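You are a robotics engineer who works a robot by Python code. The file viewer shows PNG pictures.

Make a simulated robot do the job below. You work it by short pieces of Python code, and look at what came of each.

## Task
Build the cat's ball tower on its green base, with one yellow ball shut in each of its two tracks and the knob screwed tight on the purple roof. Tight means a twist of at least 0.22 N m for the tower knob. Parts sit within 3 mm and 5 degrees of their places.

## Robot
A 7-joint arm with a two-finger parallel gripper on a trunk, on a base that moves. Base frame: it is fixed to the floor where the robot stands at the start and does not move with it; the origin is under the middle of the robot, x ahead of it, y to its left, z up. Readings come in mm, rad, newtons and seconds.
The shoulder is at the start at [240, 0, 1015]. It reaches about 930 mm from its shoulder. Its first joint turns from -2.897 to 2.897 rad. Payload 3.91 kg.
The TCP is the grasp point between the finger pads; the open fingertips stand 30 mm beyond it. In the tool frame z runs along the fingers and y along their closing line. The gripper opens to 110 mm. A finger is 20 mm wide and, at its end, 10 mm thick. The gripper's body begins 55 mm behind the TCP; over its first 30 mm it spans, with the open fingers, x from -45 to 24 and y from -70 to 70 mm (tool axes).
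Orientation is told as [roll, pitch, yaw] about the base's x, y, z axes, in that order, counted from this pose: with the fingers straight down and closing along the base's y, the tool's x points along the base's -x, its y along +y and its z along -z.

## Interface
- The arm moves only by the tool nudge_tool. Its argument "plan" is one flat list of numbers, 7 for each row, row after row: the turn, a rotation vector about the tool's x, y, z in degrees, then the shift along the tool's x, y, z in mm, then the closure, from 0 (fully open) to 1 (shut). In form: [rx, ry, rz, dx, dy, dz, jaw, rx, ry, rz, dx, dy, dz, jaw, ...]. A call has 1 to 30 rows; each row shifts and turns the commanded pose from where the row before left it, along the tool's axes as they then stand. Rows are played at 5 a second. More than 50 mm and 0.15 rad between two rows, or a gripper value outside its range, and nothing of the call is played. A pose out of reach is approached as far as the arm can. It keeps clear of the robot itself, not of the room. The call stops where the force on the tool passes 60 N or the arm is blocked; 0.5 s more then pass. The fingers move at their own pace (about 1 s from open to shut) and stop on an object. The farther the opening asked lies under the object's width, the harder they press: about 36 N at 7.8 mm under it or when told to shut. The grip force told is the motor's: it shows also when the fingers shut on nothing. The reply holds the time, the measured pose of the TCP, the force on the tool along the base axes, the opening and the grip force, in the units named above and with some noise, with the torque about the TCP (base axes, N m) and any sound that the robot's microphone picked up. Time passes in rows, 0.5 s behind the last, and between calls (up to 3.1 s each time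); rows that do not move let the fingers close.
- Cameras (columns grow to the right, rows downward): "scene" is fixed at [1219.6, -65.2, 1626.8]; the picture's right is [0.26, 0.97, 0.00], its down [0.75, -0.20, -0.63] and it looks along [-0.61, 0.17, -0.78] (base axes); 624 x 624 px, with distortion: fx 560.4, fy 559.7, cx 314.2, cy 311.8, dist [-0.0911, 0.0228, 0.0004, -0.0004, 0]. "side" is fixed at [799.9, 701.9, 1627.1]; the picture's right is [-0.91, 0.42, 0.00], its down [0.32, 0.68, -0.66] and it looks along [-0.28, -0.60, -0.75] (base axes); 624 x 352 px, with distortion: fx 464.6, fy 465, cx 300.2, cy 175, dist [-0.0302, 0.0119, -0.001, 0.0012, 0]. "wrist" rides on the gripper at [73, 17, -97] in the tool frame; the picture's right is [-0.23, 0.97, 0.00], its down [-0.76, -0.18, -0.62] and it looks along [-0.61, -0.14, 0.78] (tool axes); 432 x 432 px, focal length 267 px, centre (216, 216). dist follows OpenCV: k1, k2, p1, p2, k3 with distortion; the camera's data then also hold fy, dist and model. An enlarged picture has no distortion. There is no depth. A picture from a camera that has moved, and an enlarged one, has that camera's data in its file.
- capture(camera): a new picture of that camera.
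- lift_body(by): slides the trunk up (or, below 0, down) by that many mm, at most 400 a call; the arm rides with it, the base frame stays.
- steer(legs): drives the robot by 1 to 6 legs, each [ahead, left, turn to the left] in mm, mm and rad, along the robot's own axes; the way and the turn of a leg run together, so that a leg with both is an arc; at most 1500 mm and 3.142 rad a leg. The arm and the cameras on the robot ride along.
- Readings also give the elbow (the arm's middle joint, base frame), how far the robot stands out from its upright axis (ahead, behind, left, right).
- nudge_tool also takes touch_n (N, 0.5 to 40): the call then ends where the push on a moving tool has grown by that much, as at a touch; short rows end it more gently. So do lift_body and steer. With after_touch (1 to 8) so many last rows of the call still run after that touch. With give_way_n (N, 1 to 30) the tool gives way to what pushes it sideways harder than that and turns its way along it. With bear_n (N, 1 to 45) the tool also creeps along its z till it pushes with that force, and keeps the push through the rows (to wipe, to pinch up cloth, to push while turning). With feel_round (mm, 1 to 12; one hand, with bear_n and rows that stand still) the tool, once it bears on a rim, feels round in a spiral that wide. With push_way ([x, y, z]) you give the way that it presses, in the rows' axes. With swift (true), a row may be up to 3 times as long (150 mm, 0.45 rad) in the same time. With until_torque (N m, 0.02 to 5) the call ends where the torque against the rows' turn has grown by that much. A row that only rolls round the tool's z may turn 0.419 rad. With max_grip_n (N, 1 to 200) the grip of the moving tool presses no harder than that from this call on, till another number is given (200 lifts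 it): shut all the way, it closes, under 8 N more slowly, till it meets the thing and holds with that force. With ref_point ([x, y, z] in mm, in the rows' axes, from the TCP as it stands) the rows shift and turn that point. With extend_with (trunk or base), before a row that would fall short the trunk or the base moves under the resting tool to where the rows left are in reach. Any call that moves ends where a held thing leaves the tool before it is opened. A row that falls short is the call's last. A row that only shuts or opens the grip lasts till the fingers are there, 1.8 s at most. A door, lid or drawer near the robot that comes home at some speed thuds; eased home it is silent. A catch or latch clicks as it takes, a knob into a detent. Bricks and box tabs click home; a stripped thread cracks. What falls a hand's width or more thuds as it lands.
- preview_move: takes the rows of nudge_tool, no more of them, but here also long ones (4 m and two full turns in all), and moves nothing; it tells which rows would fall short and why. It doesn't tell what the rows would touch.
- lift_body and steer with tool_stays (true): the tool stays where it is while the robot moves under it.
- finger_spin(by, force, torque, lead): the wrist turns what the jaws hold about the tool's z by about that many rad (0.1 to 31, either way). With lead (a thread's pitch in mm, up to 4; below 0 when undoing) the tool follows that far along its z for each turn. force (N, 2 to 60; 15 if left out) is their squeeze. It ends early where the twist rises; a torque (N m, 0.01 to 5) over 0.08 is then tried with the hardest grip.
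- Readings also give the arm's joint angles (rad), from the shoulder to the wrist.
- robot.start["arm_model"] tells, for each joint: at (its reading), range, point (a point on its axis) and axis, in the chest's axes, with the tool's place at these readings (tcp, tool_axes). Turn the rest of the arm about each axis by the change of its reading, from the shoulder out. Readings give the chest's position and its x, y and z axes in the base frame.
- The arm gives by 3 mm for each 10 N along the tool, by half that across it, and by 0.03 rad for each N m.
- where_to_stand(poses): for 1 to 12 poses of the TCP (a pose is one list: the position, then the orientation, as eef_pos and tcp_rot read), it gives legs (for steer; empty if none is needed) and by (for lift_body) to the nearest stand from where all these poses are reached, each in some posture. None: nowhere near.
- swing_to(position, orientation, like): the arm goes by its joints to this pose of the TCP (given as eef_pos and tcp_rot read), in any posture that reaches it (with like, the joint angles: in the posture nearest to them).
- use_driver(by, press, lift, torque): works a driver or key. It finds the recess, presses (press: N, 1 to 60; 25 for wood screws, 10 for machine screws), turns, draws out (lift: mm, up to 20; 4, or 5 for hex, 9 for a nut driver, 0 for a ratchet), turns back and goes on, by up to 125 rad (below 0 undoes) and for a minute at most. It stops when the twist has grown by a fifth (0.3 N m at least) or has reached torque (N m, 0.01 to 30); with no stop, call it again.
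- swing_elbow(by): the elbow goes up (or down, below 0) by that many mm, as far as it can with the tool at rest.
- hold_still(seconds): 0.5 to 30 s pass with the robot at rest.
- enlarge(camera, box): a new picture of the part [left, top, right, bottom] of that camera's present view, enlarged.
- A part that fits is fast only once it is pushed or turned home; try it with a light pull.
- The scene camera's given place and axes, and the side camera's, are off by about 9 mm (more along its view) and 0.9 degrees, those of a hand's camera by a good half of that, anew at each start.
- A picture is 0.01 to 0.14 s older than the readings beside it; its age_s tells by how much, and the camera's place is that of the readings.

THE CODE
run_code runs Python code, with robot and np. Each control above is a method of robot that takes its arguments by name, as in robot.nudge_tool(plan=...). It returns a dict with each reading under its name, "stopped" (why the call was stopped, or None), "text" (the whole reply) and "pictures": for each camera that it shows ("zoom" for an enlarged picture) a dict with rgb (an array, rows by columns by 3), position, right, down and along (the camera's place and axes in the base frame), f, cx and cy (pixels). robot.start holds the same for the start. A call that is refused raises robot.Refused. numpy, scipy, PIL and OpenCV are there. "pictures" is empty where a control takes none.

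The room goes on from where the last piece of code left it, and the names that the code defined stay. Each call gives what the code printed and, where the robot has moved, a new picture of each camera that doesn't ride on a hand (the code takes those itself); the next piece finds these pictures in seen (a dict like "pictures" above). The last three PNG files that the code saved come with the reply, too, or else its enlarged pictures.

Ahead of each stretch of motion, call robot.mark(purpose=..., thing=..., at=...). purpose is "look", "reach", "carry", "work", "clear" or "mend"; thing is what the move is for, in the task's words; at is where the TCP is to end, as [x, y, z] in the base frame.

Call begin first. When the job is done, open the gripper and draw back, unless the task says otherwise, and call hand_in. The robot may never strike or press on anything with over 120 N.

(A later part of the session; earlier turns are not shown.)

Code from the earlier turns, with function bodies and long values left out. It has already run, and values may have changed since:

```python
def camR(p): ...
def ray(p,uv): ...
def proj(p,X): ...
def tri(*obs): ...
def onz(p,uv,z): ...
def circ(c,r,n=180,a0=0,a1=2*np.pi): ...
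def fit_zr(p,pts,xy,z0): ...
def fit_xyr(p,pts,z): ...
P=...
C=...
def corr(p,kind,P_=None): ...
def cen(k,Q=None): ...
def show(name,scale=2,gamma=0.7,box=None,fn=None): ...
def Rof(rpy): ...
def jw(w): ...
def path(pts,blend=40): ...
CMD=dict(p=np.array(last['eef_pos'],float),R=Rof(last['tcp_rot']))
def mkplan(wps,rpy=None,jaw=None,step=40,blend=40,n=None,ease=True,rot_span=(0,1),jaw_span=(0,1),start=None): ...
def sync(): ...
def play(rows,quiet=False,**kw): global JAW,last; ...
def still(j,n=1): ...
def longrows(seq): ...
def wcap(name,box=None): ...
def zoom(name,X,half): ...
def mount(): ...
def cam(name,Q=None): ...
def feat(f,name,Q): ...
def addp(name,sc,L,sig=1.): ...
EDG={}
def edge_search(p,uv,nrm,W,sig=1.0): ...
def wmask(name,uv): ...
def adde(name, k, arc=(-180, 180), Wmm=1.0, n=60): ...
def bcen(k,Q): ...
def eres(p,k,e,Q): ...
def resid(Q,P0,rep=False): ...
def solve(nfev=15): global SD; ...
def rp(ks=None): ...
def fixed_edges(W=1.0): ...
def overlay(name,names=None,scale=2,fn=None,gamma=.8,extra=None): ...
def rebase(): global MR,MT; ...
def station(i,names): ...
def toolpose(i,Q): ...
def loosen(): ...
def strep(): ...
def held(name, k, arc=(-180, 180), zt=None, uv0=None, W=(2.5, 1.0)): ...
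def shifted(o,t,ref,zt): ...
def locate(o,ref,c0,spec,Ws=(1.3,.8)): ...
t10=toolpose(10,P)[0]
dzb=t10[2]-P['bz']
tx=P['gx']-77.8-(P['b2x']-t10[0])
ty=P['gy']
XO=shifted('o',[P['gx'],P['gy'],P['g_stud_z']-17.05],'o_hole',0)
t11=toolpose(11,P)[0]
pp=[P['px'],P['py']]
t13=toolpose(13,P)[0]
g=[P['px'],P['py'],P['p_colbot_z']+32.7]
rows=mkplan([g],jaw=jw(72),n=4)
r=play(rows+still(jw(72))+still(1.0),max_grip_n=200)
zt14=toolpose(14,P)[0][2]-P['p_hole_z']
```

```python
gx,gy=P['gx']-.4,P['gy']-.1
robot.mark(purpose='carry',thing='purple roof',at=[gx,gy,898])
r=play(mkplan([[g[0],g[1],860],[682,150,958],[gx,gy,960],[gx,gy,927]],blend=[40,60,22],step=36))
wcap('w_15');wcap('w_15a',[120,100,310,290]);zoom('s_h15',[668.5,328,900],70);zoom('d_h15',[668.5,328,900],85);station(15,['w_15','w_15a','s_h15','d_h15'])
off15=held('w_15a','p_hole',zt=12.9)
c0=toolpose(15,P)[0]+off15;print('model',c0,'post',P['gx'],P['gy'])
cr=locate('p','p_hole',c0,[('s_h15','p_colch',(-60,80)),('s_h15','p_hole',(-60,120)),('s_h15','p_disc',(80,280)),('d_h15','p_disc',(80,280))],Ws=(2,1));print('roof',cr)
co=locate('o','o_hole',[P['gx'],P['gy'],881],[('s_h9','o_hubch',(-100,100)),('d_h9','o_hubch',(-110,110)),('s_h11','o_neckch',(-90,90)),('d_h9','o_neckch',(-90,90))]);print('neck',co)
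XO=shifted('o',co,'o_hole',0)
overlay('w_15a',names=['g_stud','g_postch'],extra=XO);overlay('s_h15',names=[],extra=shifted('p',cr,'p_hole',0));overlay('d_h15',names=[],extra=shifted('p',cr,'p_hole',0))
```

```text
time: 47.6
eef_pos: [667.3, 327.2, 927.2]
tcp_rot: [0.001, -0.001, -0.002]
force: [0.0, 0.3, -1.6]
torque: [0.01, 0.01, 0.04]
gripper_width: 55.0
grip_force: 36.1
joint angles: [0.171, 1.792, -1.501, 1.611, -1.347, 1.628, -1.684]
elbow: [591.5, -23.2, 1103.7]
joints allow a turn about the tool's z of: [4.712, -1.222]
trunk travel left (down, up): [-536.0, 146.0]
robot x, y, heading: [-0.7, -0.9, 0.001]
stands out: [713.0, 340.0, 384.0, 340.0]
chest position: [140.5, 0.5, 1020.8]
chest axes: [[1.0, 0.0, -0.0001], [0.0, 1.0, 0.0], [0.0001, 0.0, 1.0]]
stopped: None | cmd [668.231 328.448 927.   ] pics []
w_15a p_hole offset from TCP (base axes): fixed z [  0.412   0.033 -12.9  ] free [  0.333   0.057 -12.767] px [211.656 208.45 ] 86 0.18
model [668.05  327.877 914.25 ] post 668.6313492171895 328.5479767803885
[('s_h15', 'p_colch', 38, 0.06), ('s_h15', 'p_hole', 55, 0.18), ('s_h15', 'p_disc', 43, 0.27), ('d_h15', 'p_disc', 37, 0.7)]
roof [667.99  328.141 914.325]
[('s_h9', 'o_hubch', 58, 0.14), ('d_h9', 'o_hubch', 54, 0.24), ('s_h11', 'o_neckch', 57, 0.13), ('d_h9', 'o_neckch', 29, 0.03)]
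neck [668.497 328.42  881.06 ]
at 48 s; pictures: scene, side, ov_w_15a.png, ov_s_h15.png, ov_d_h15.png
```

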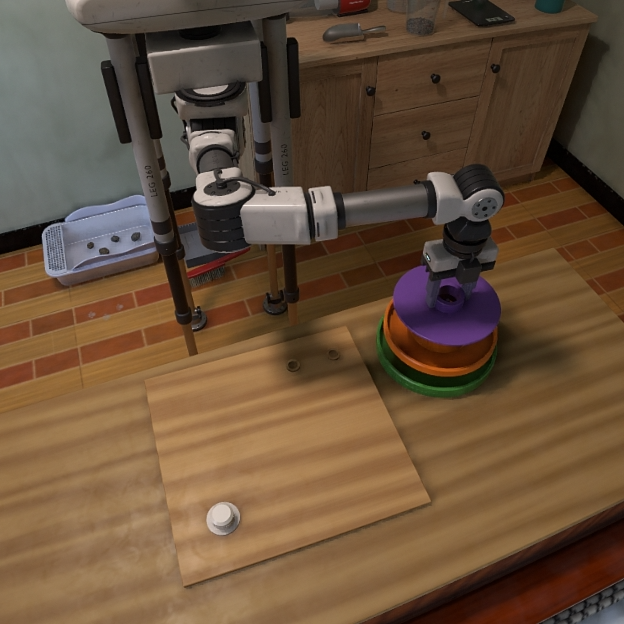

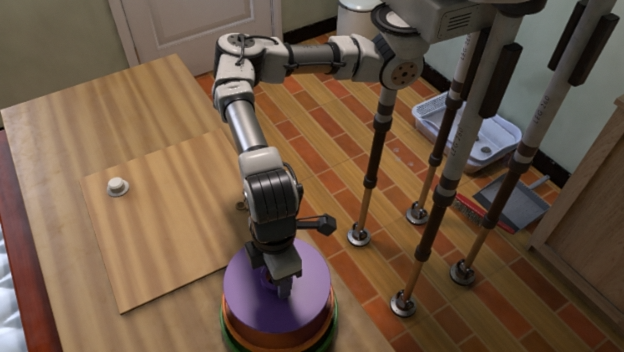

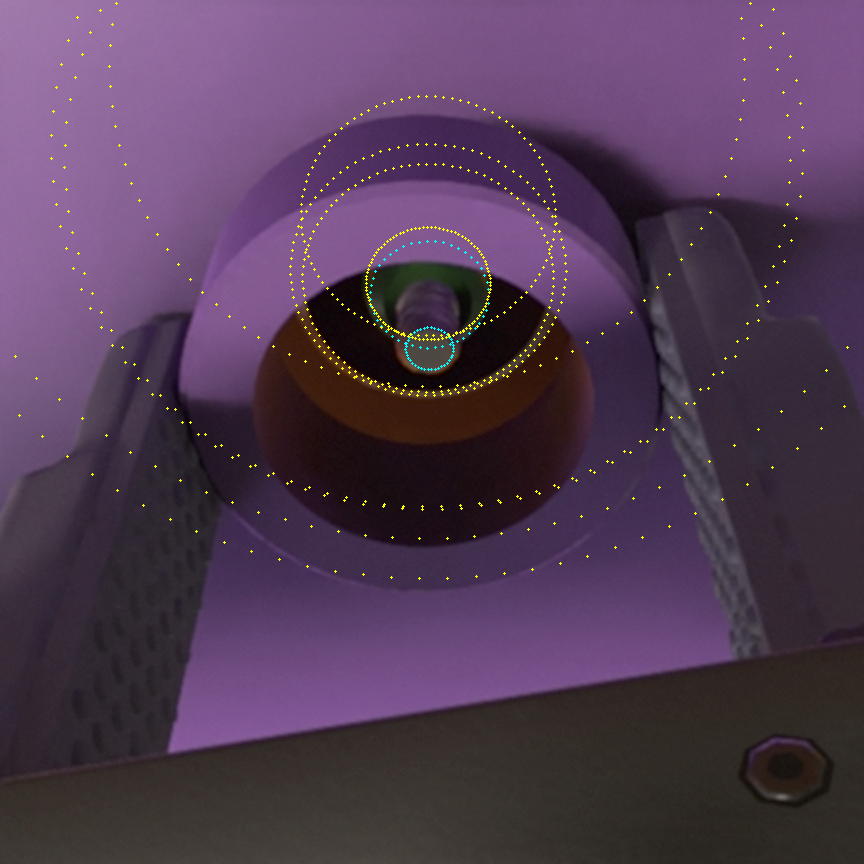

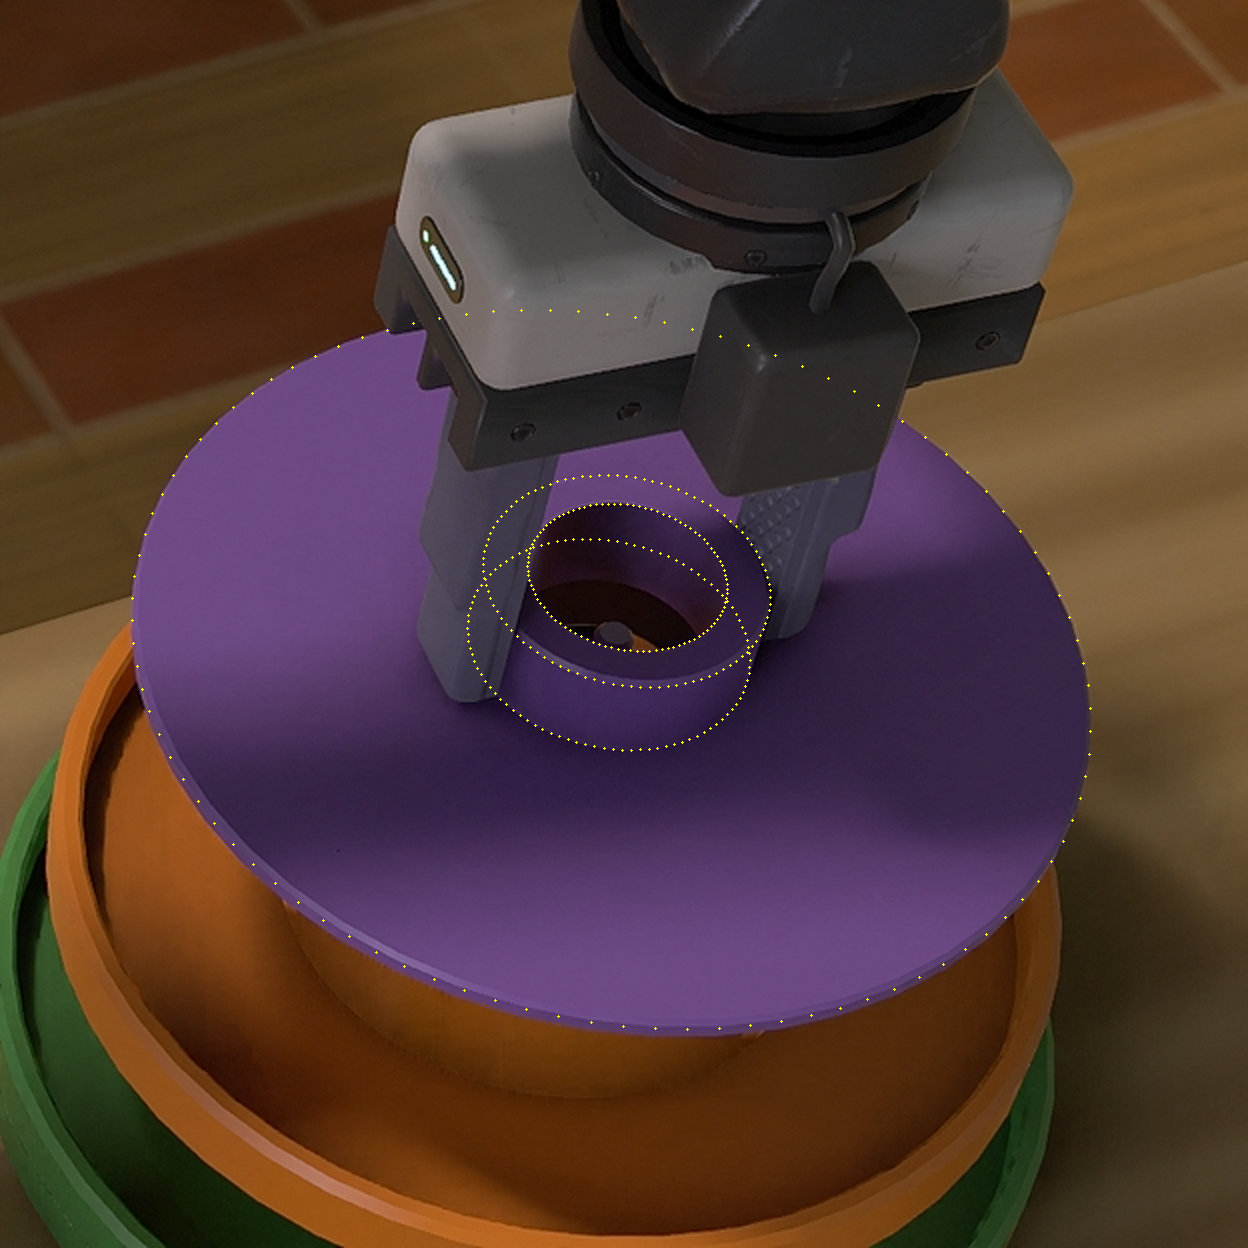

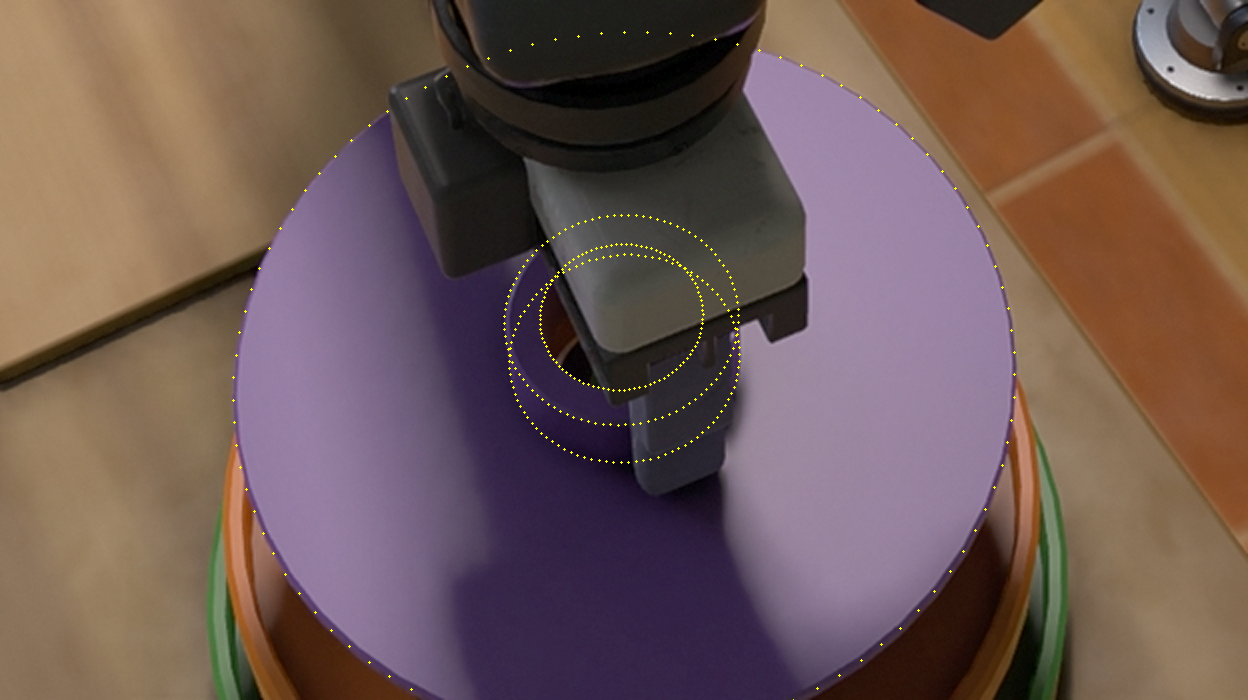

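```python
x,y=CMD['p'][:2]+[.55,.35]
robot.mark(purpose='carry',thing='purple roof',at=[x,y,898])
r=play(mkplan([[x,y,922],[x,y,896.5]],n=8,blend=2),touch_n=7)
wcap('w_16');wcap('w_16a',[120,100,310,290]);zoom('s_h16',[668.5,328,870],70);zoom('d_h16',[668.5,328,880],85);station(16,['w_16','w_16a','s_h16','d_h16'])
off16=held('w_16a','p_hole',zt=12.9)
c0=toolpose(16,P)[0]+off16;print('model',c0)
cr=locate('p','p_hole',c0,[('s_h16','p_colch',(-60,80)),('s_h16','p_hole',(-60,120)),('s_h16','p_disc',(80,280)),('d_h16','p_disc',(80,280))],Ws=(2,1));print('roof',cr)
show('w_16a');show('s_h16')
```

```text
time: 49.4
eef_pos: [670.4, 328.9, 897.7]
tcp_rot: [0.001, -0.001, -0.002]
force: [-0.8, 0.5, -0.2]
torque: [0.06, -0.02, -0.01]
gripper_width: 55.0
grip_force: 36.1
joint angles: [0.171, 1.756, -1.538, 1.625, -1.384, 1.59, -1.679]
elbow: [595.8, -25.7, 1088.2]
joints allow a turn about the tool's z of: [4.712, -1.222]
trunk travel left (down, up): [-536.0, 146.0]
robot x, y, heading: [-0.7, -0.9, 0.001]
stands out: [714.0, 340.0, 385.0, 340.0]
chest position: [140.4, 0.5, 1020.8]
chest axes: [[1.0, 0.0, 0.0], [0.0, 1.0, 0.0], [0.0, 0.0, 1.0]]
stopped: None | cmd [668.781 328.798 896.5  ] pics []
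w_16a p_hole offset from TCP (base axes): fixed z [  0.308   0.031 -12.9  ] free [  0.307   0.031 -12.898] px [211.716 208.31 ] 84 0.16
model [669.71  328.749 884.502]
[('s_h16', 'p_colch', 36, 0.01), ('s_h16', 'p_hole', 57, 0.24), ('s_h16', 'p_disc', 44, 0.26), ('d_h16', 'p_disc', 42, 0.63)]
roof [669.41  328.965 885.404]
at 49 s; pictures: scene, side, sh_w_16a.png, sh_s_h16.png
```

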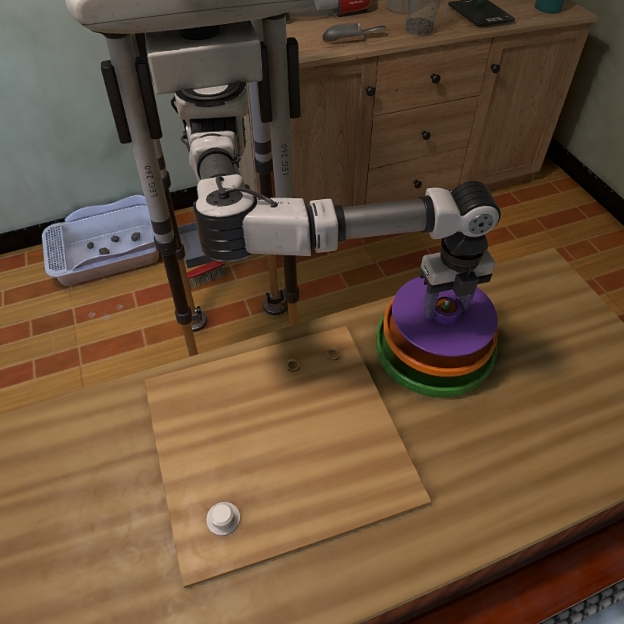

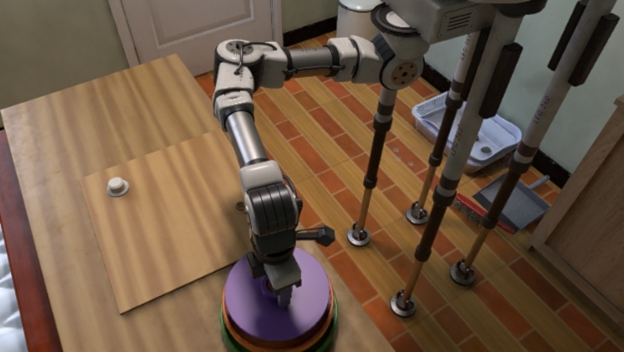

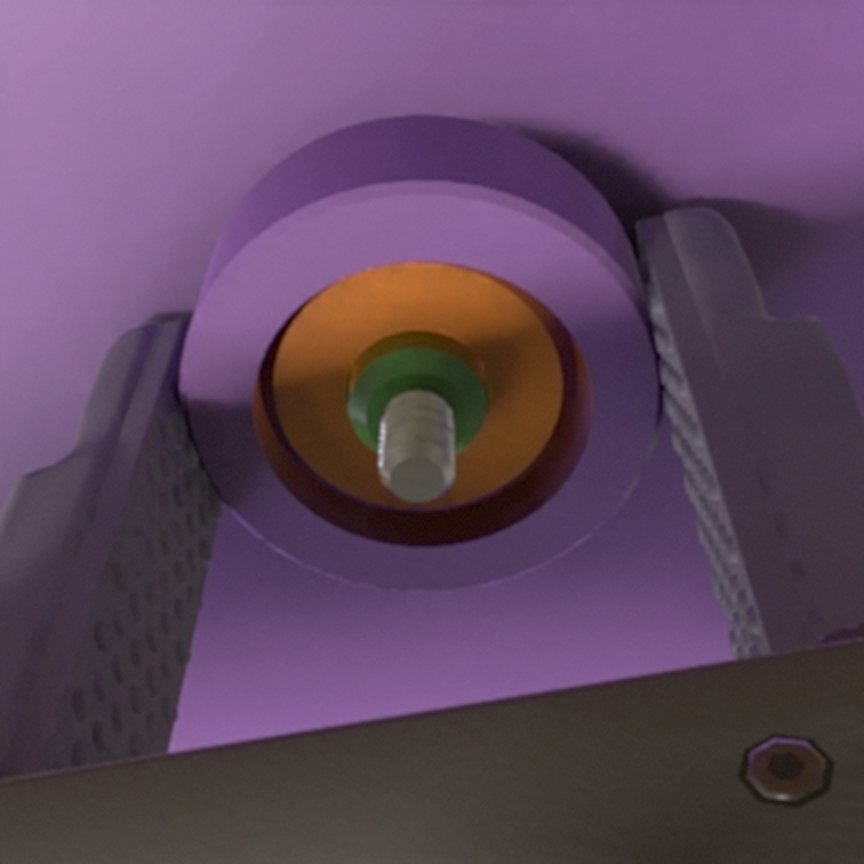

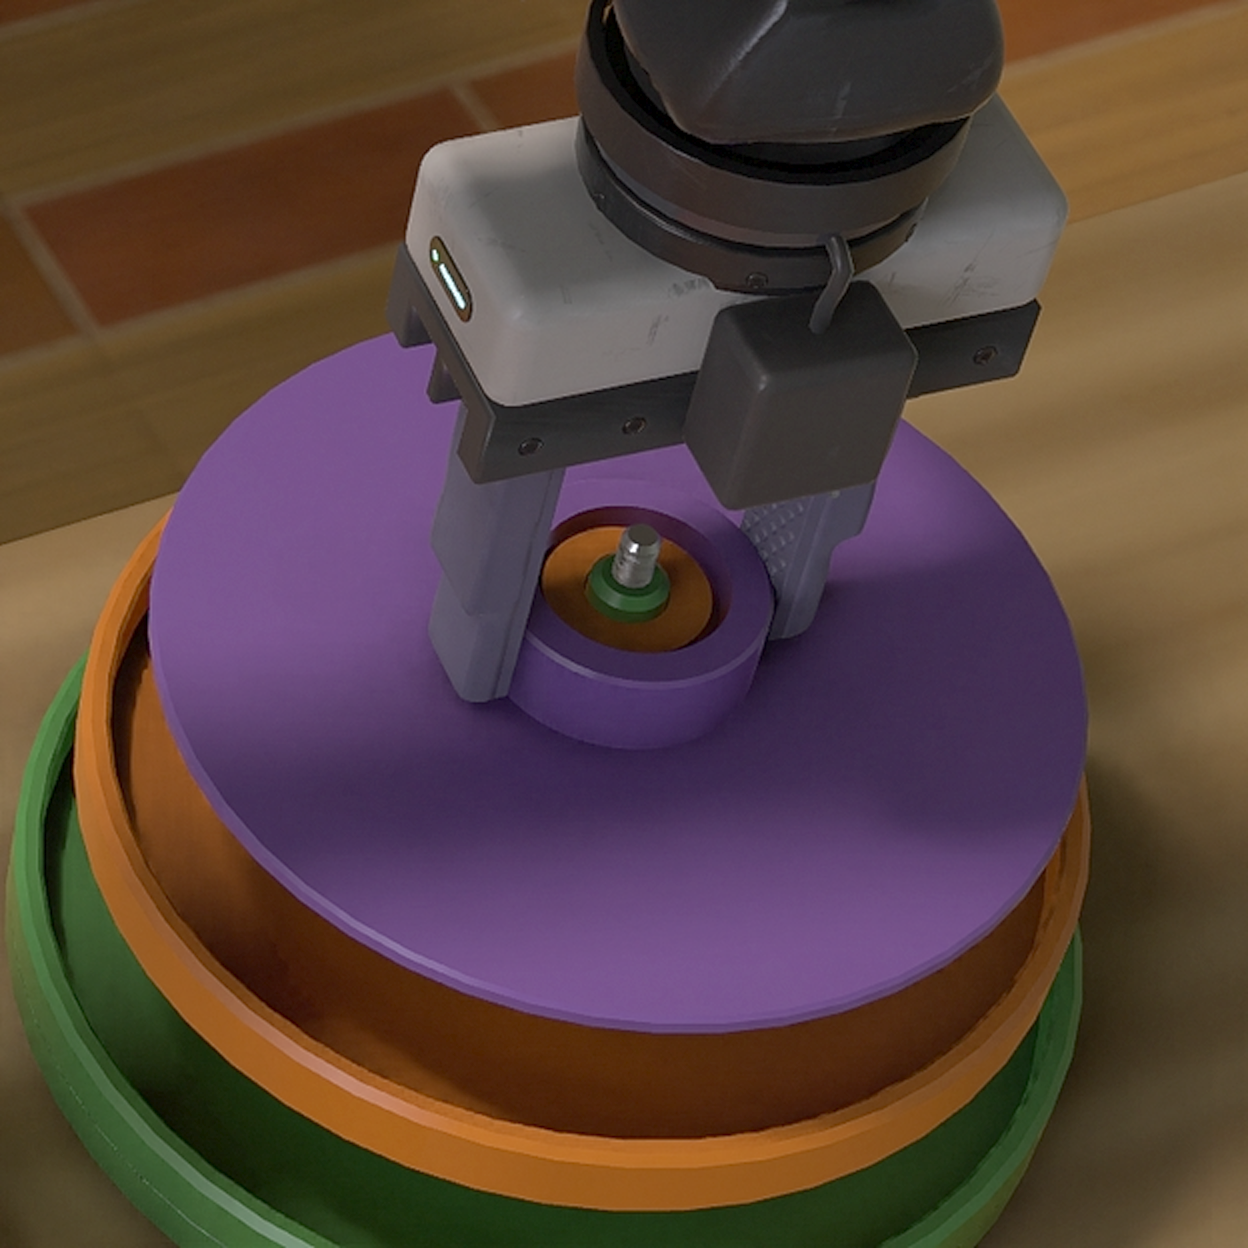

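```python
robot.mark(purpose='work',thing='purple roof',at=[x-.5,y-.3,896.5])
r=play(mkplan([[x-.5,y-.3,894.3]],n=1)+still(1.0,2))
zoom('s_h16b',[668.5,328,870],70);zoom('d_h16b',[668.5,328,880],85)
cr=locate('p','p_hole',cr,[('s_h16b','p_colch',(-60,80)),('s_h16b','p_hole',(-60,120)),('s_h16b','p_disc',(80,280)),('d_h16b','p_disc',(80,280))],Ws=(2,1));print('roof',cr)
for yaw in [0,-.3,-.5]:
    print(yaw,robot.preview_move(plan=longrows([[x,y,945],[720,230,945,yaw*.2],[900,-121.6,870,yaw],[900,-121.6,803,yaw],[900,-121.6,860,yaw],[740,190,955,0],[x,y,955,0]]))['text'])
```

```text
time: 50.1
eef_pos: [670.4, 329.0, 897.7]
tcp_rot: [0.001, -0.001, -0.002]
force: [0.6, -1.6, 7.2]
mean force: [0.3, -0.16, 5.81]
torque: [0.16, 0.0, -0.03]
gripper_width: 55.0
grip_force: 35.8
joint angles: [0.169, 1.756, -1.539, 1.623, -1.386, 1.59, -1.679]
elbow: [596.6, -24.5, 1088.2]
joints allow a turn about the tool's z of: [4.712, -1.222]
trunk travel left (down, up): [-536.0, 146.0]
robot x, y, heading: [-0.7, -0.9, 0.001]
stands out: [714.0, 340.0, 385.0, 340.0]
chest position: [140.1, 0.3, 1021.0]
chest axes: [[1.0, 0.0, 0.0004], [0.0, 1.0, 0.0002], [-0.0004, -0.0002, 1.0]]
stopped: None | cmd [668.281 328.498 894.3  ] pics []
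[('s_h16b', 'p_colch', 30, 0.13), ('s_h16b', 'p_hole', 57, 0.13), ('s_h16b', 'p_disc', 48, 0.3), ('d_h16b', 'p_disc', 36, 0.56)]
roof [669.426 328.932 885.228]
0 every row is in reach
-0.3 every row is in reach
-0.5 every row is in reach
at 50 s; pictures: scene, side, 119_zoom.png, 120_zoom.png
```

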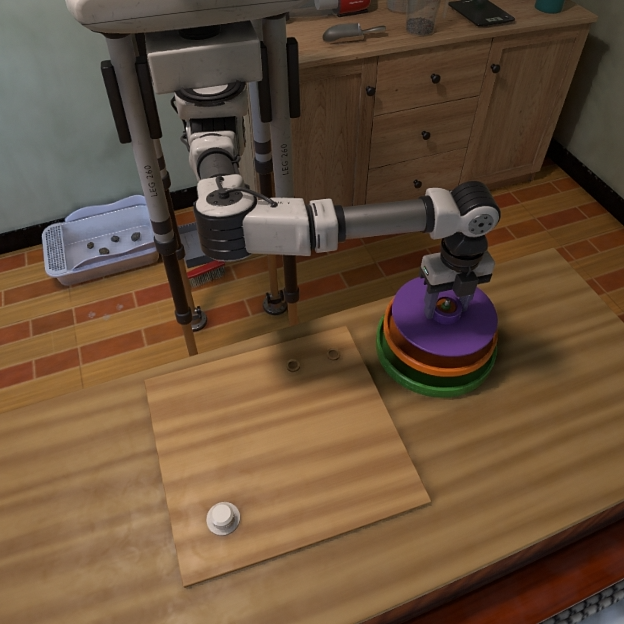

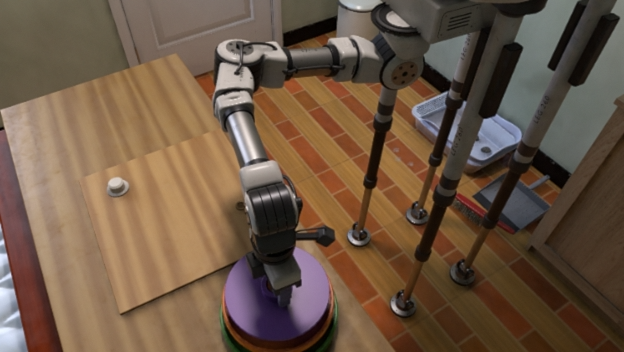

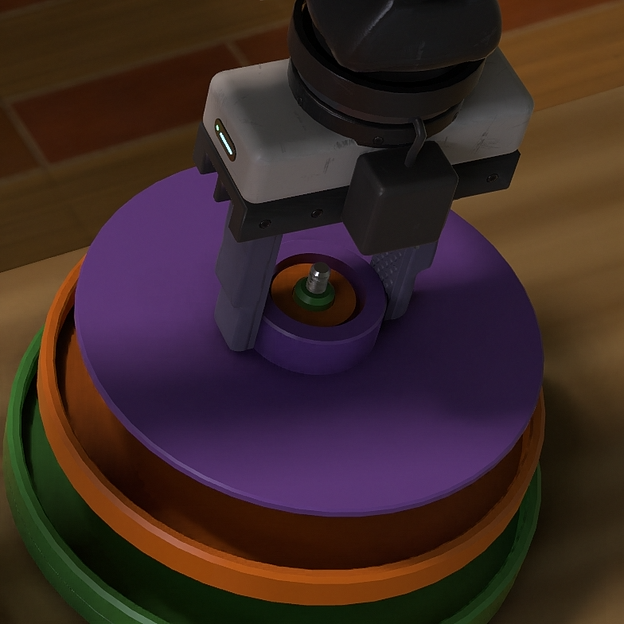

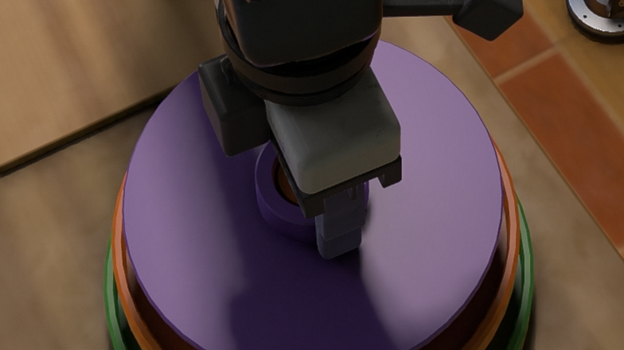

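```python
x,y=CMD['p'][:2]
robot.mark(purpose='clear',thing='purple roof',at=[x,y,945])
rows=still(jw(70));JAW=jw(70);rows+=mkplan([[x,y,945]],n=3)
r=play(rows,quiet=True);print(r['eef_pos'],r['gripper_width'],r['force'],r['stopped'])
wcap('w_17');wcap('w_17a',[160,100,272,212]);zoom('s_h17',[668.5,328,910],52);zoom('d_h17',[668.5,328,890],60);station(17,['w_17','w_17a','s_h17','d_h17'])
assert r['stopped'] is None and r['eef_pos'][2]>940
kk=[P['kx'],P['ky']]
robot.mark(purpose='reach',thing='tower knob',at=[*kk,804])
r=play(mkplan([[710,248,948],[*kk,875],[*kk,840]],rpy=[0,0,-.3],jaw=jw(56),blend=[40,30],step=42))
wcap('w_18');wcap('w_18a',[130,80,300,250]);zoom('s_h18',[*kk,840],58);zoom('d_h18',[*kk,820],55);station(18,['w_18','w_18a','s_h18','d_h18'])
K=[k for k in C if k[0]=='k']
overlay('w_17a',names=['g_stud','g_postch']);overlay('w_18a',names=K);show('s_h18')
```

```text
[668.9, 328.3, 946.7] 70.1 [-0.5, 0.6, 0.2] None
time: 55.6
eef_pos: [900.5, -124.1, 840.9]
tcp_rot: [0.005, 0.003, -0.296]
force: [0.3, -0.7, 0.3]
torque: [0.01, 0.0, -0.02]
gripper_width: 56.0
grip_force: 0.0
joint angles: [0.658, 1.628, -1.583, 0.946, -1.511, 1.593, -2.559]
elbow: [545.1, -194.0, 1037.1]
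joints allow a turn about the tool's z of: [5.585, -0.349]
trunk travel left (down, up): [-530.0, 152.0]
robot x, y, heading: [-0.7, -0.9, 0.001]
stands out: [949.0, 340.0, 340.0, 340.0]
chest position: [139.5, 0.5, 1015.2]
chest axes: [[1.0, 0.0, 0.0], [0.0, 1.0, 0.0], [0.0, 0.0, 1.0]]
stopped: None | cmd [ 900.424 -121.665  840.   ] pics []
at 56 s; pictures: scene, side, ov_w_17a.png, ov_w_18a.png, sh_s_h18.png
```

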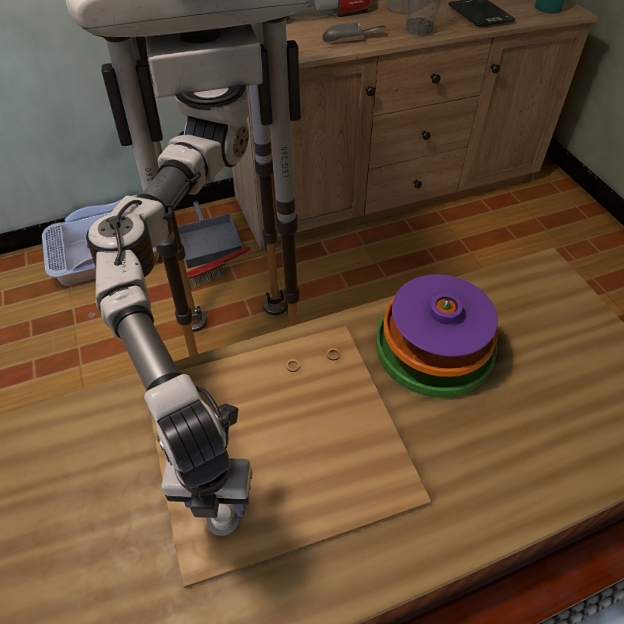

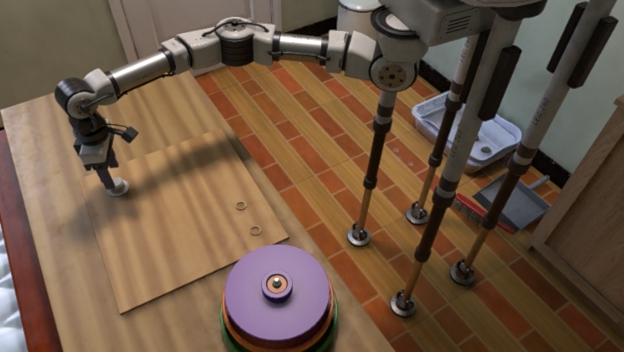

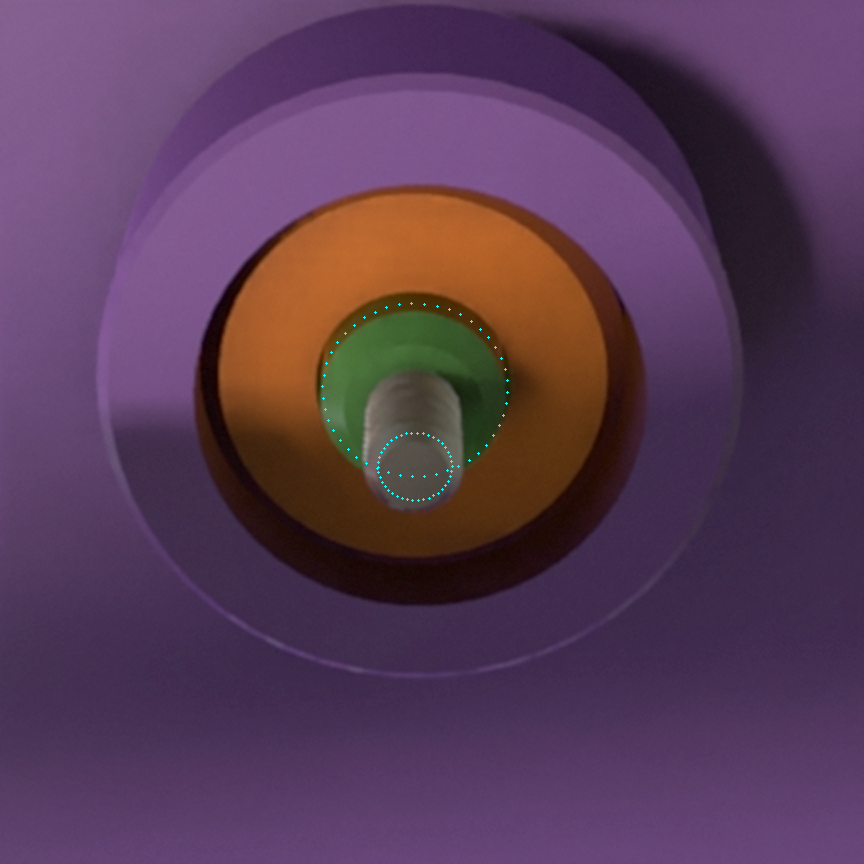

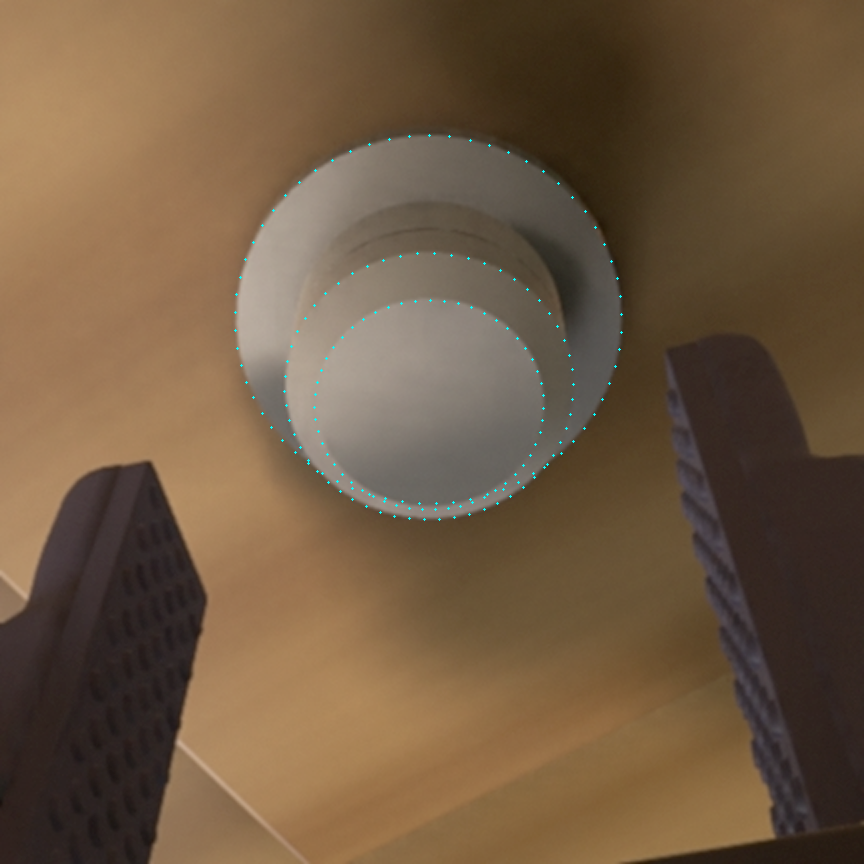

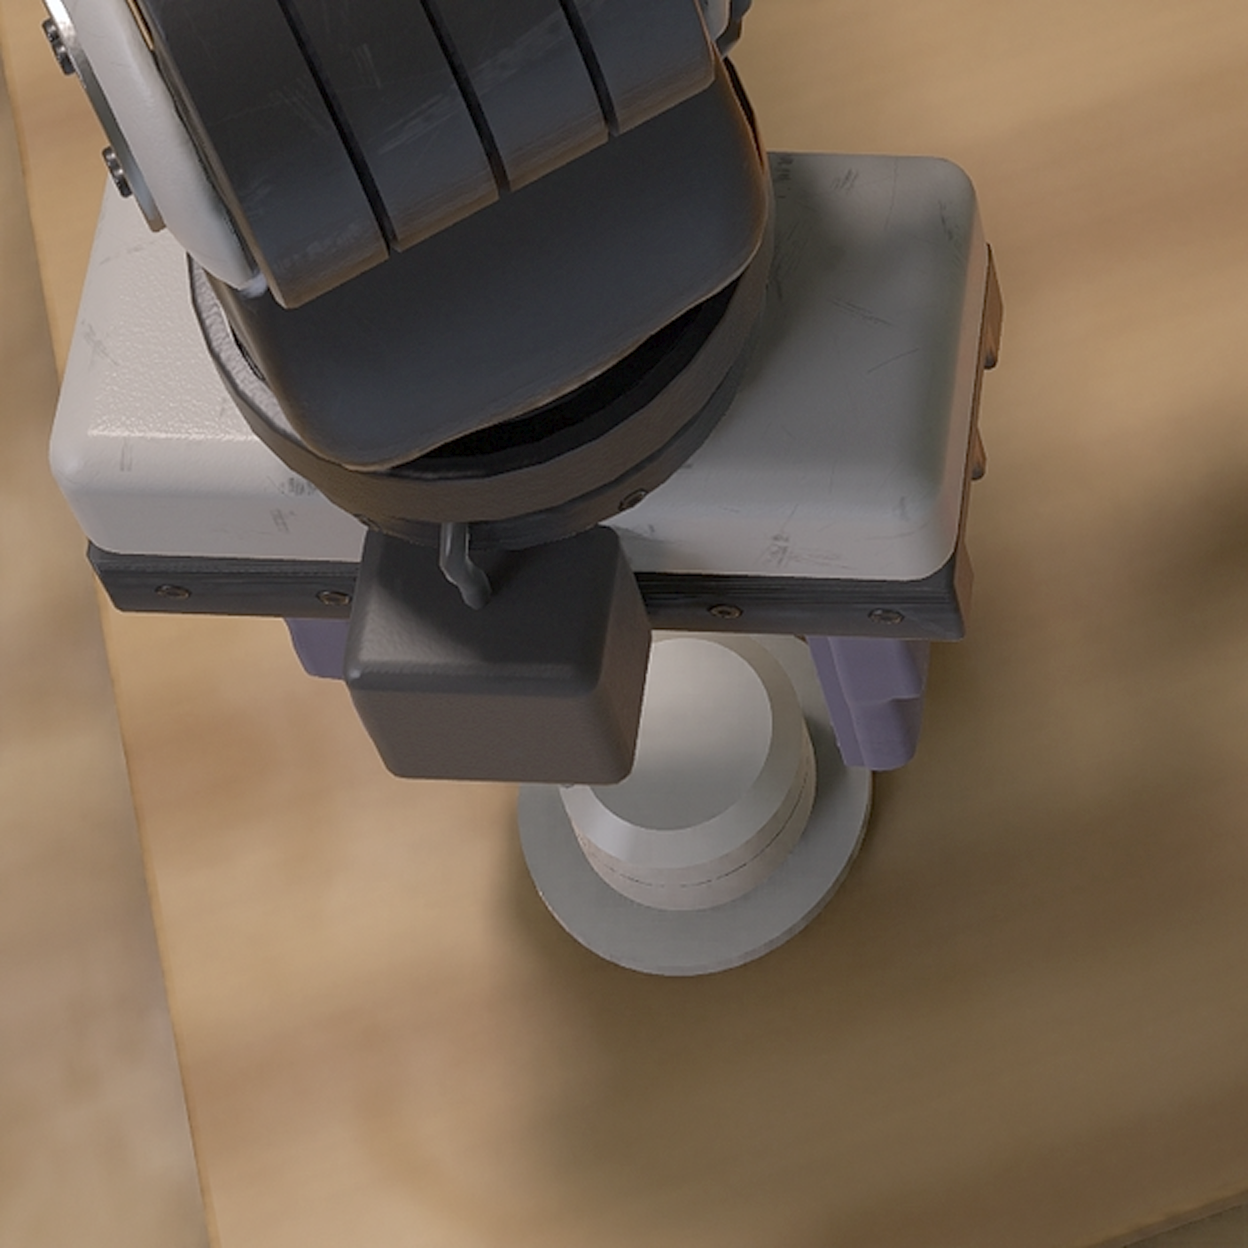

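```python
loosen()
addp('s_h18',2,[(('scr',-1,-2),(172,591.5)),(('scr',-1,-1),(334,598)),(('scr',-1,1),(724,610.5)),(('scr',-1,2),(885,616))])
adde('w_18a','k_top',Wmm=.8);adde('w_18a','k_fl',(60,110),1.);addp('w_17a',2,[('g_stud',(413.5,469))],1.)
solve();t18=toolpose(18,P)[0];print(t18,CMD['p']);rp(['gx','gy','g_stud_z','kx','ky','k_top_z','k_fl_z'])
CMD['p']=.75*t18+.25*CMD['p'];CMD['R']=Rof([.003,.0015,-.298])
g=[P['kx'],P['ky'],P['k_fl_z']+32.5]
robot.mark(purpose='reach',thing='tower knob',at=g)
rows=mkplan([g],rpy=[0,0,-.3],jaw=jw(50),n=4)
r=play(rows+still(jw(50))+still(1.0))
wcap('w_19');wcap('w_19a',[130,110,300,280]);station(19,['w_19','w_19a'])
zt19=toolpose(19,P)[0][2]-P['k_top_z']
off19=held('w_19a','k_top',zt=zt19,W=(1.2,.6))
overlay('w_19a',names=K)
```

```text
w_0 ('tip', -1, 1) [0.743 2.974]
d_pu b1 52 -0.22 0.5
d_pu b2 59 -0.41 0.69
d_h1 b2 59 0.05 0.78
w_1a b1 60 0.26 0.88
d_post g_postbot 49 0.24 0.48
cost 135.64650453691524
[ 900.488 -122.98   841.079] [ 900.424 -121.665  840.   ]
gx=668.68(0.24), gy=328.55(0.24), g_stud_z=898.06(0.35), kx=900.52(0.34), ky=-121.67(0.34), k_top_z=793.84(0.41), k_fl_z=771.71(0.46)
time: 57.8
eef_pos: [900.2, -122.3, 802.6]
tcp_rot: [-0.002, -0.001, -0.305]
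force: [-0.6, -0.6, -0.2]
mean force: [0.0, -0.38, 0.0]
torque: [0.01, 0.04, 0.01]
gripper_width: 34.8
grip_force: 35.8
joint angles: [0.661, 1.581, -1.613, 0.96, -1.539, 1.541, -2.538]
elbow: [546.6, -192.4, 1017.5]
joints allow a turn about the tool's z of: [5.585, -0.349]
trunk travel left (down, up): [-530.0, 152.0]
robot x, y, heading: [-0.7, -0.9, 0.001]
stands out: [948.0, 340.0, 340.0, 340.0]
chest position: [139.5, 0.5, 1015.2]
chest axes: [[1.0, 0.0, 0.0], [0.0, 1.0, 0.0], [0.0, 0.0, 1.0]]
stopped: None | cmd [ 900.522 -121.67   804.211] pics []
w_19a k_top offset from TCP (base axes): fixed z [ 0.063  0.104 -9.638] free [ 0.23   0.026 -9.934] px [211.144 214.645] 63 0.15
at 58 s; pictures: scene, side, ov_w_19a.png
```

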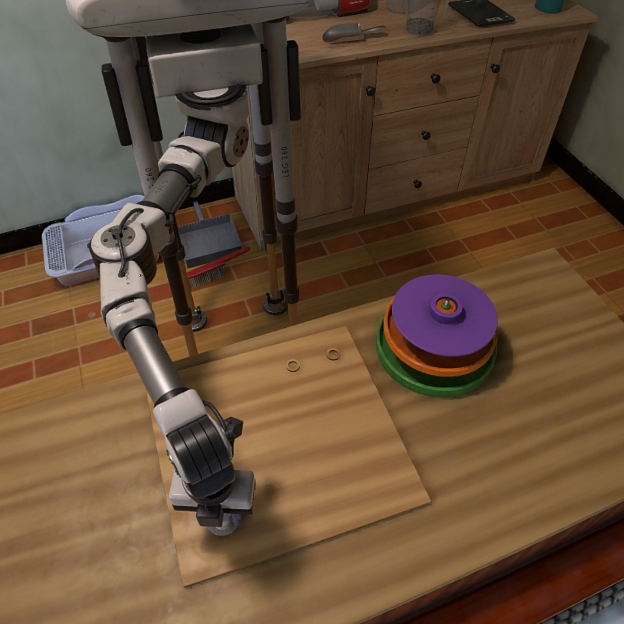

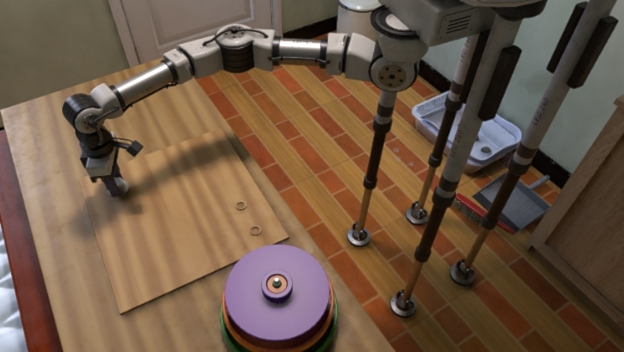

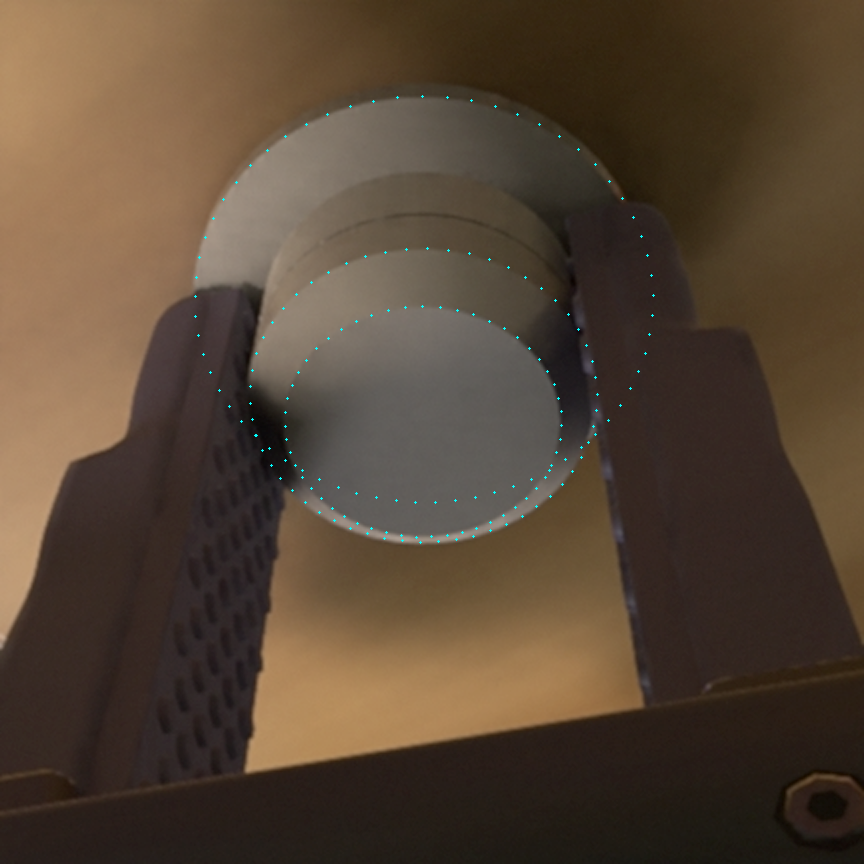

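```python
gx,gy=P['gx'],P['gy']
rows=mkplan([[g[0],g[1],850],[740,190,962],[gx,gy,966],[gx,gy,941]],rpy=[0,0,1.05],blend=[35,60,18],step=36,rot_span=(.12,.93))
pv=robot.preview_move(plan=[float(x) for r in rows for x in r])['text'];print(len(rows),pv);assert 'every row' in pv
robot.mark(purpose='carry',thing='tower knob',at=[gx,gy,930])
r=play(rows)
wcap('w_20');wcap('w_20a',[120,80,310,270]);zoom('s_h20',[668.5,328,935],52);zoom('d_h20',[668.5,328,920],55);station(20,['w_20','w_20a','s_h20','d_h20'])
off20=held('w_20a','k_top',zt=9.8,W=(1.2,.6))
c0=toolpose(20,P)[0]+off20;print('model',c0,'post',P['gx'],P['gy'])
cr=locate('p','p_hole',cr,[('s_h17','p_colch',(-60,80)),('s_h17','p_hole',(-180,180)),('d_h17','p_hole',(-180,180)),('d_h17','p_colch',(-80,80))],Ws=(1,.7));print('roof',cr)
XP=shifted('p',cr,'p_hole',0);XK=shifted('k',c0,'k_top',0)
overlay('w_20a',names=[],extra=np.vstack([XP,XK]));overlay('s_h20',names=['g_stud'],extra=XK);overlay('d_h20',names=['g_stud'],extra=XK)
```

```text
19 every row is in reach
time: 62.0
eef_pos: [670.2, 330.6, 937.7]
tcp_rot: [0.0, -0.004, 1.042]
force: [-1.6, -0.2, -0.2]
torque: [0.0, 0.03, 0.01]
gripper_width: 34.8
grip_force: 36.0
joint angles: [0.157, 1.775, -1.442, 1.583, -1.365, 1.691, -2.73]
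elbow: [593.6, -20.6, 1092.7]
joints allow a turn about the tool's z of: [5.76, -0.175]
trunk travel left (down, up): [-530.0, 152.0]
robot x, y, heading: [-0.7, -0.9, 0.001]
stands out: [730.0, 340.0, 379.0, 340.0]
chest position: [139.5, 0.4, 1015.2]
chest axes: [[1.0, 0.0, 0.0], [0.0, 1.0, 0.0001], [0.0, -0.0001, 1.0]]
stopped: None | cmd [668.681 328.551 941.   ] pics []
w_20a k_top offset from TCP (base axes): fixed z [-0.055  0.207 -9.8  ] free [-0.131  0.1   -9.566] px [211.464 260.511] 53 0.12
model [668.953 329.97  929.447] post 668.6814264498937 328.5509793245433
[('s_h17', 'p_colch', 55, 0.14), ('s_h17', 'p_hole', 59, 0.36), ('d_h17', 'p_hole', 34, 0.17), ('d_h17', 'p_colch', 33, 0.14)]
roof [669.297 329.064 885.053]
at 62 s; pictures: scene, side, ov_w_20a.png, ov_s_h20.png, ov_d_h20.png
```

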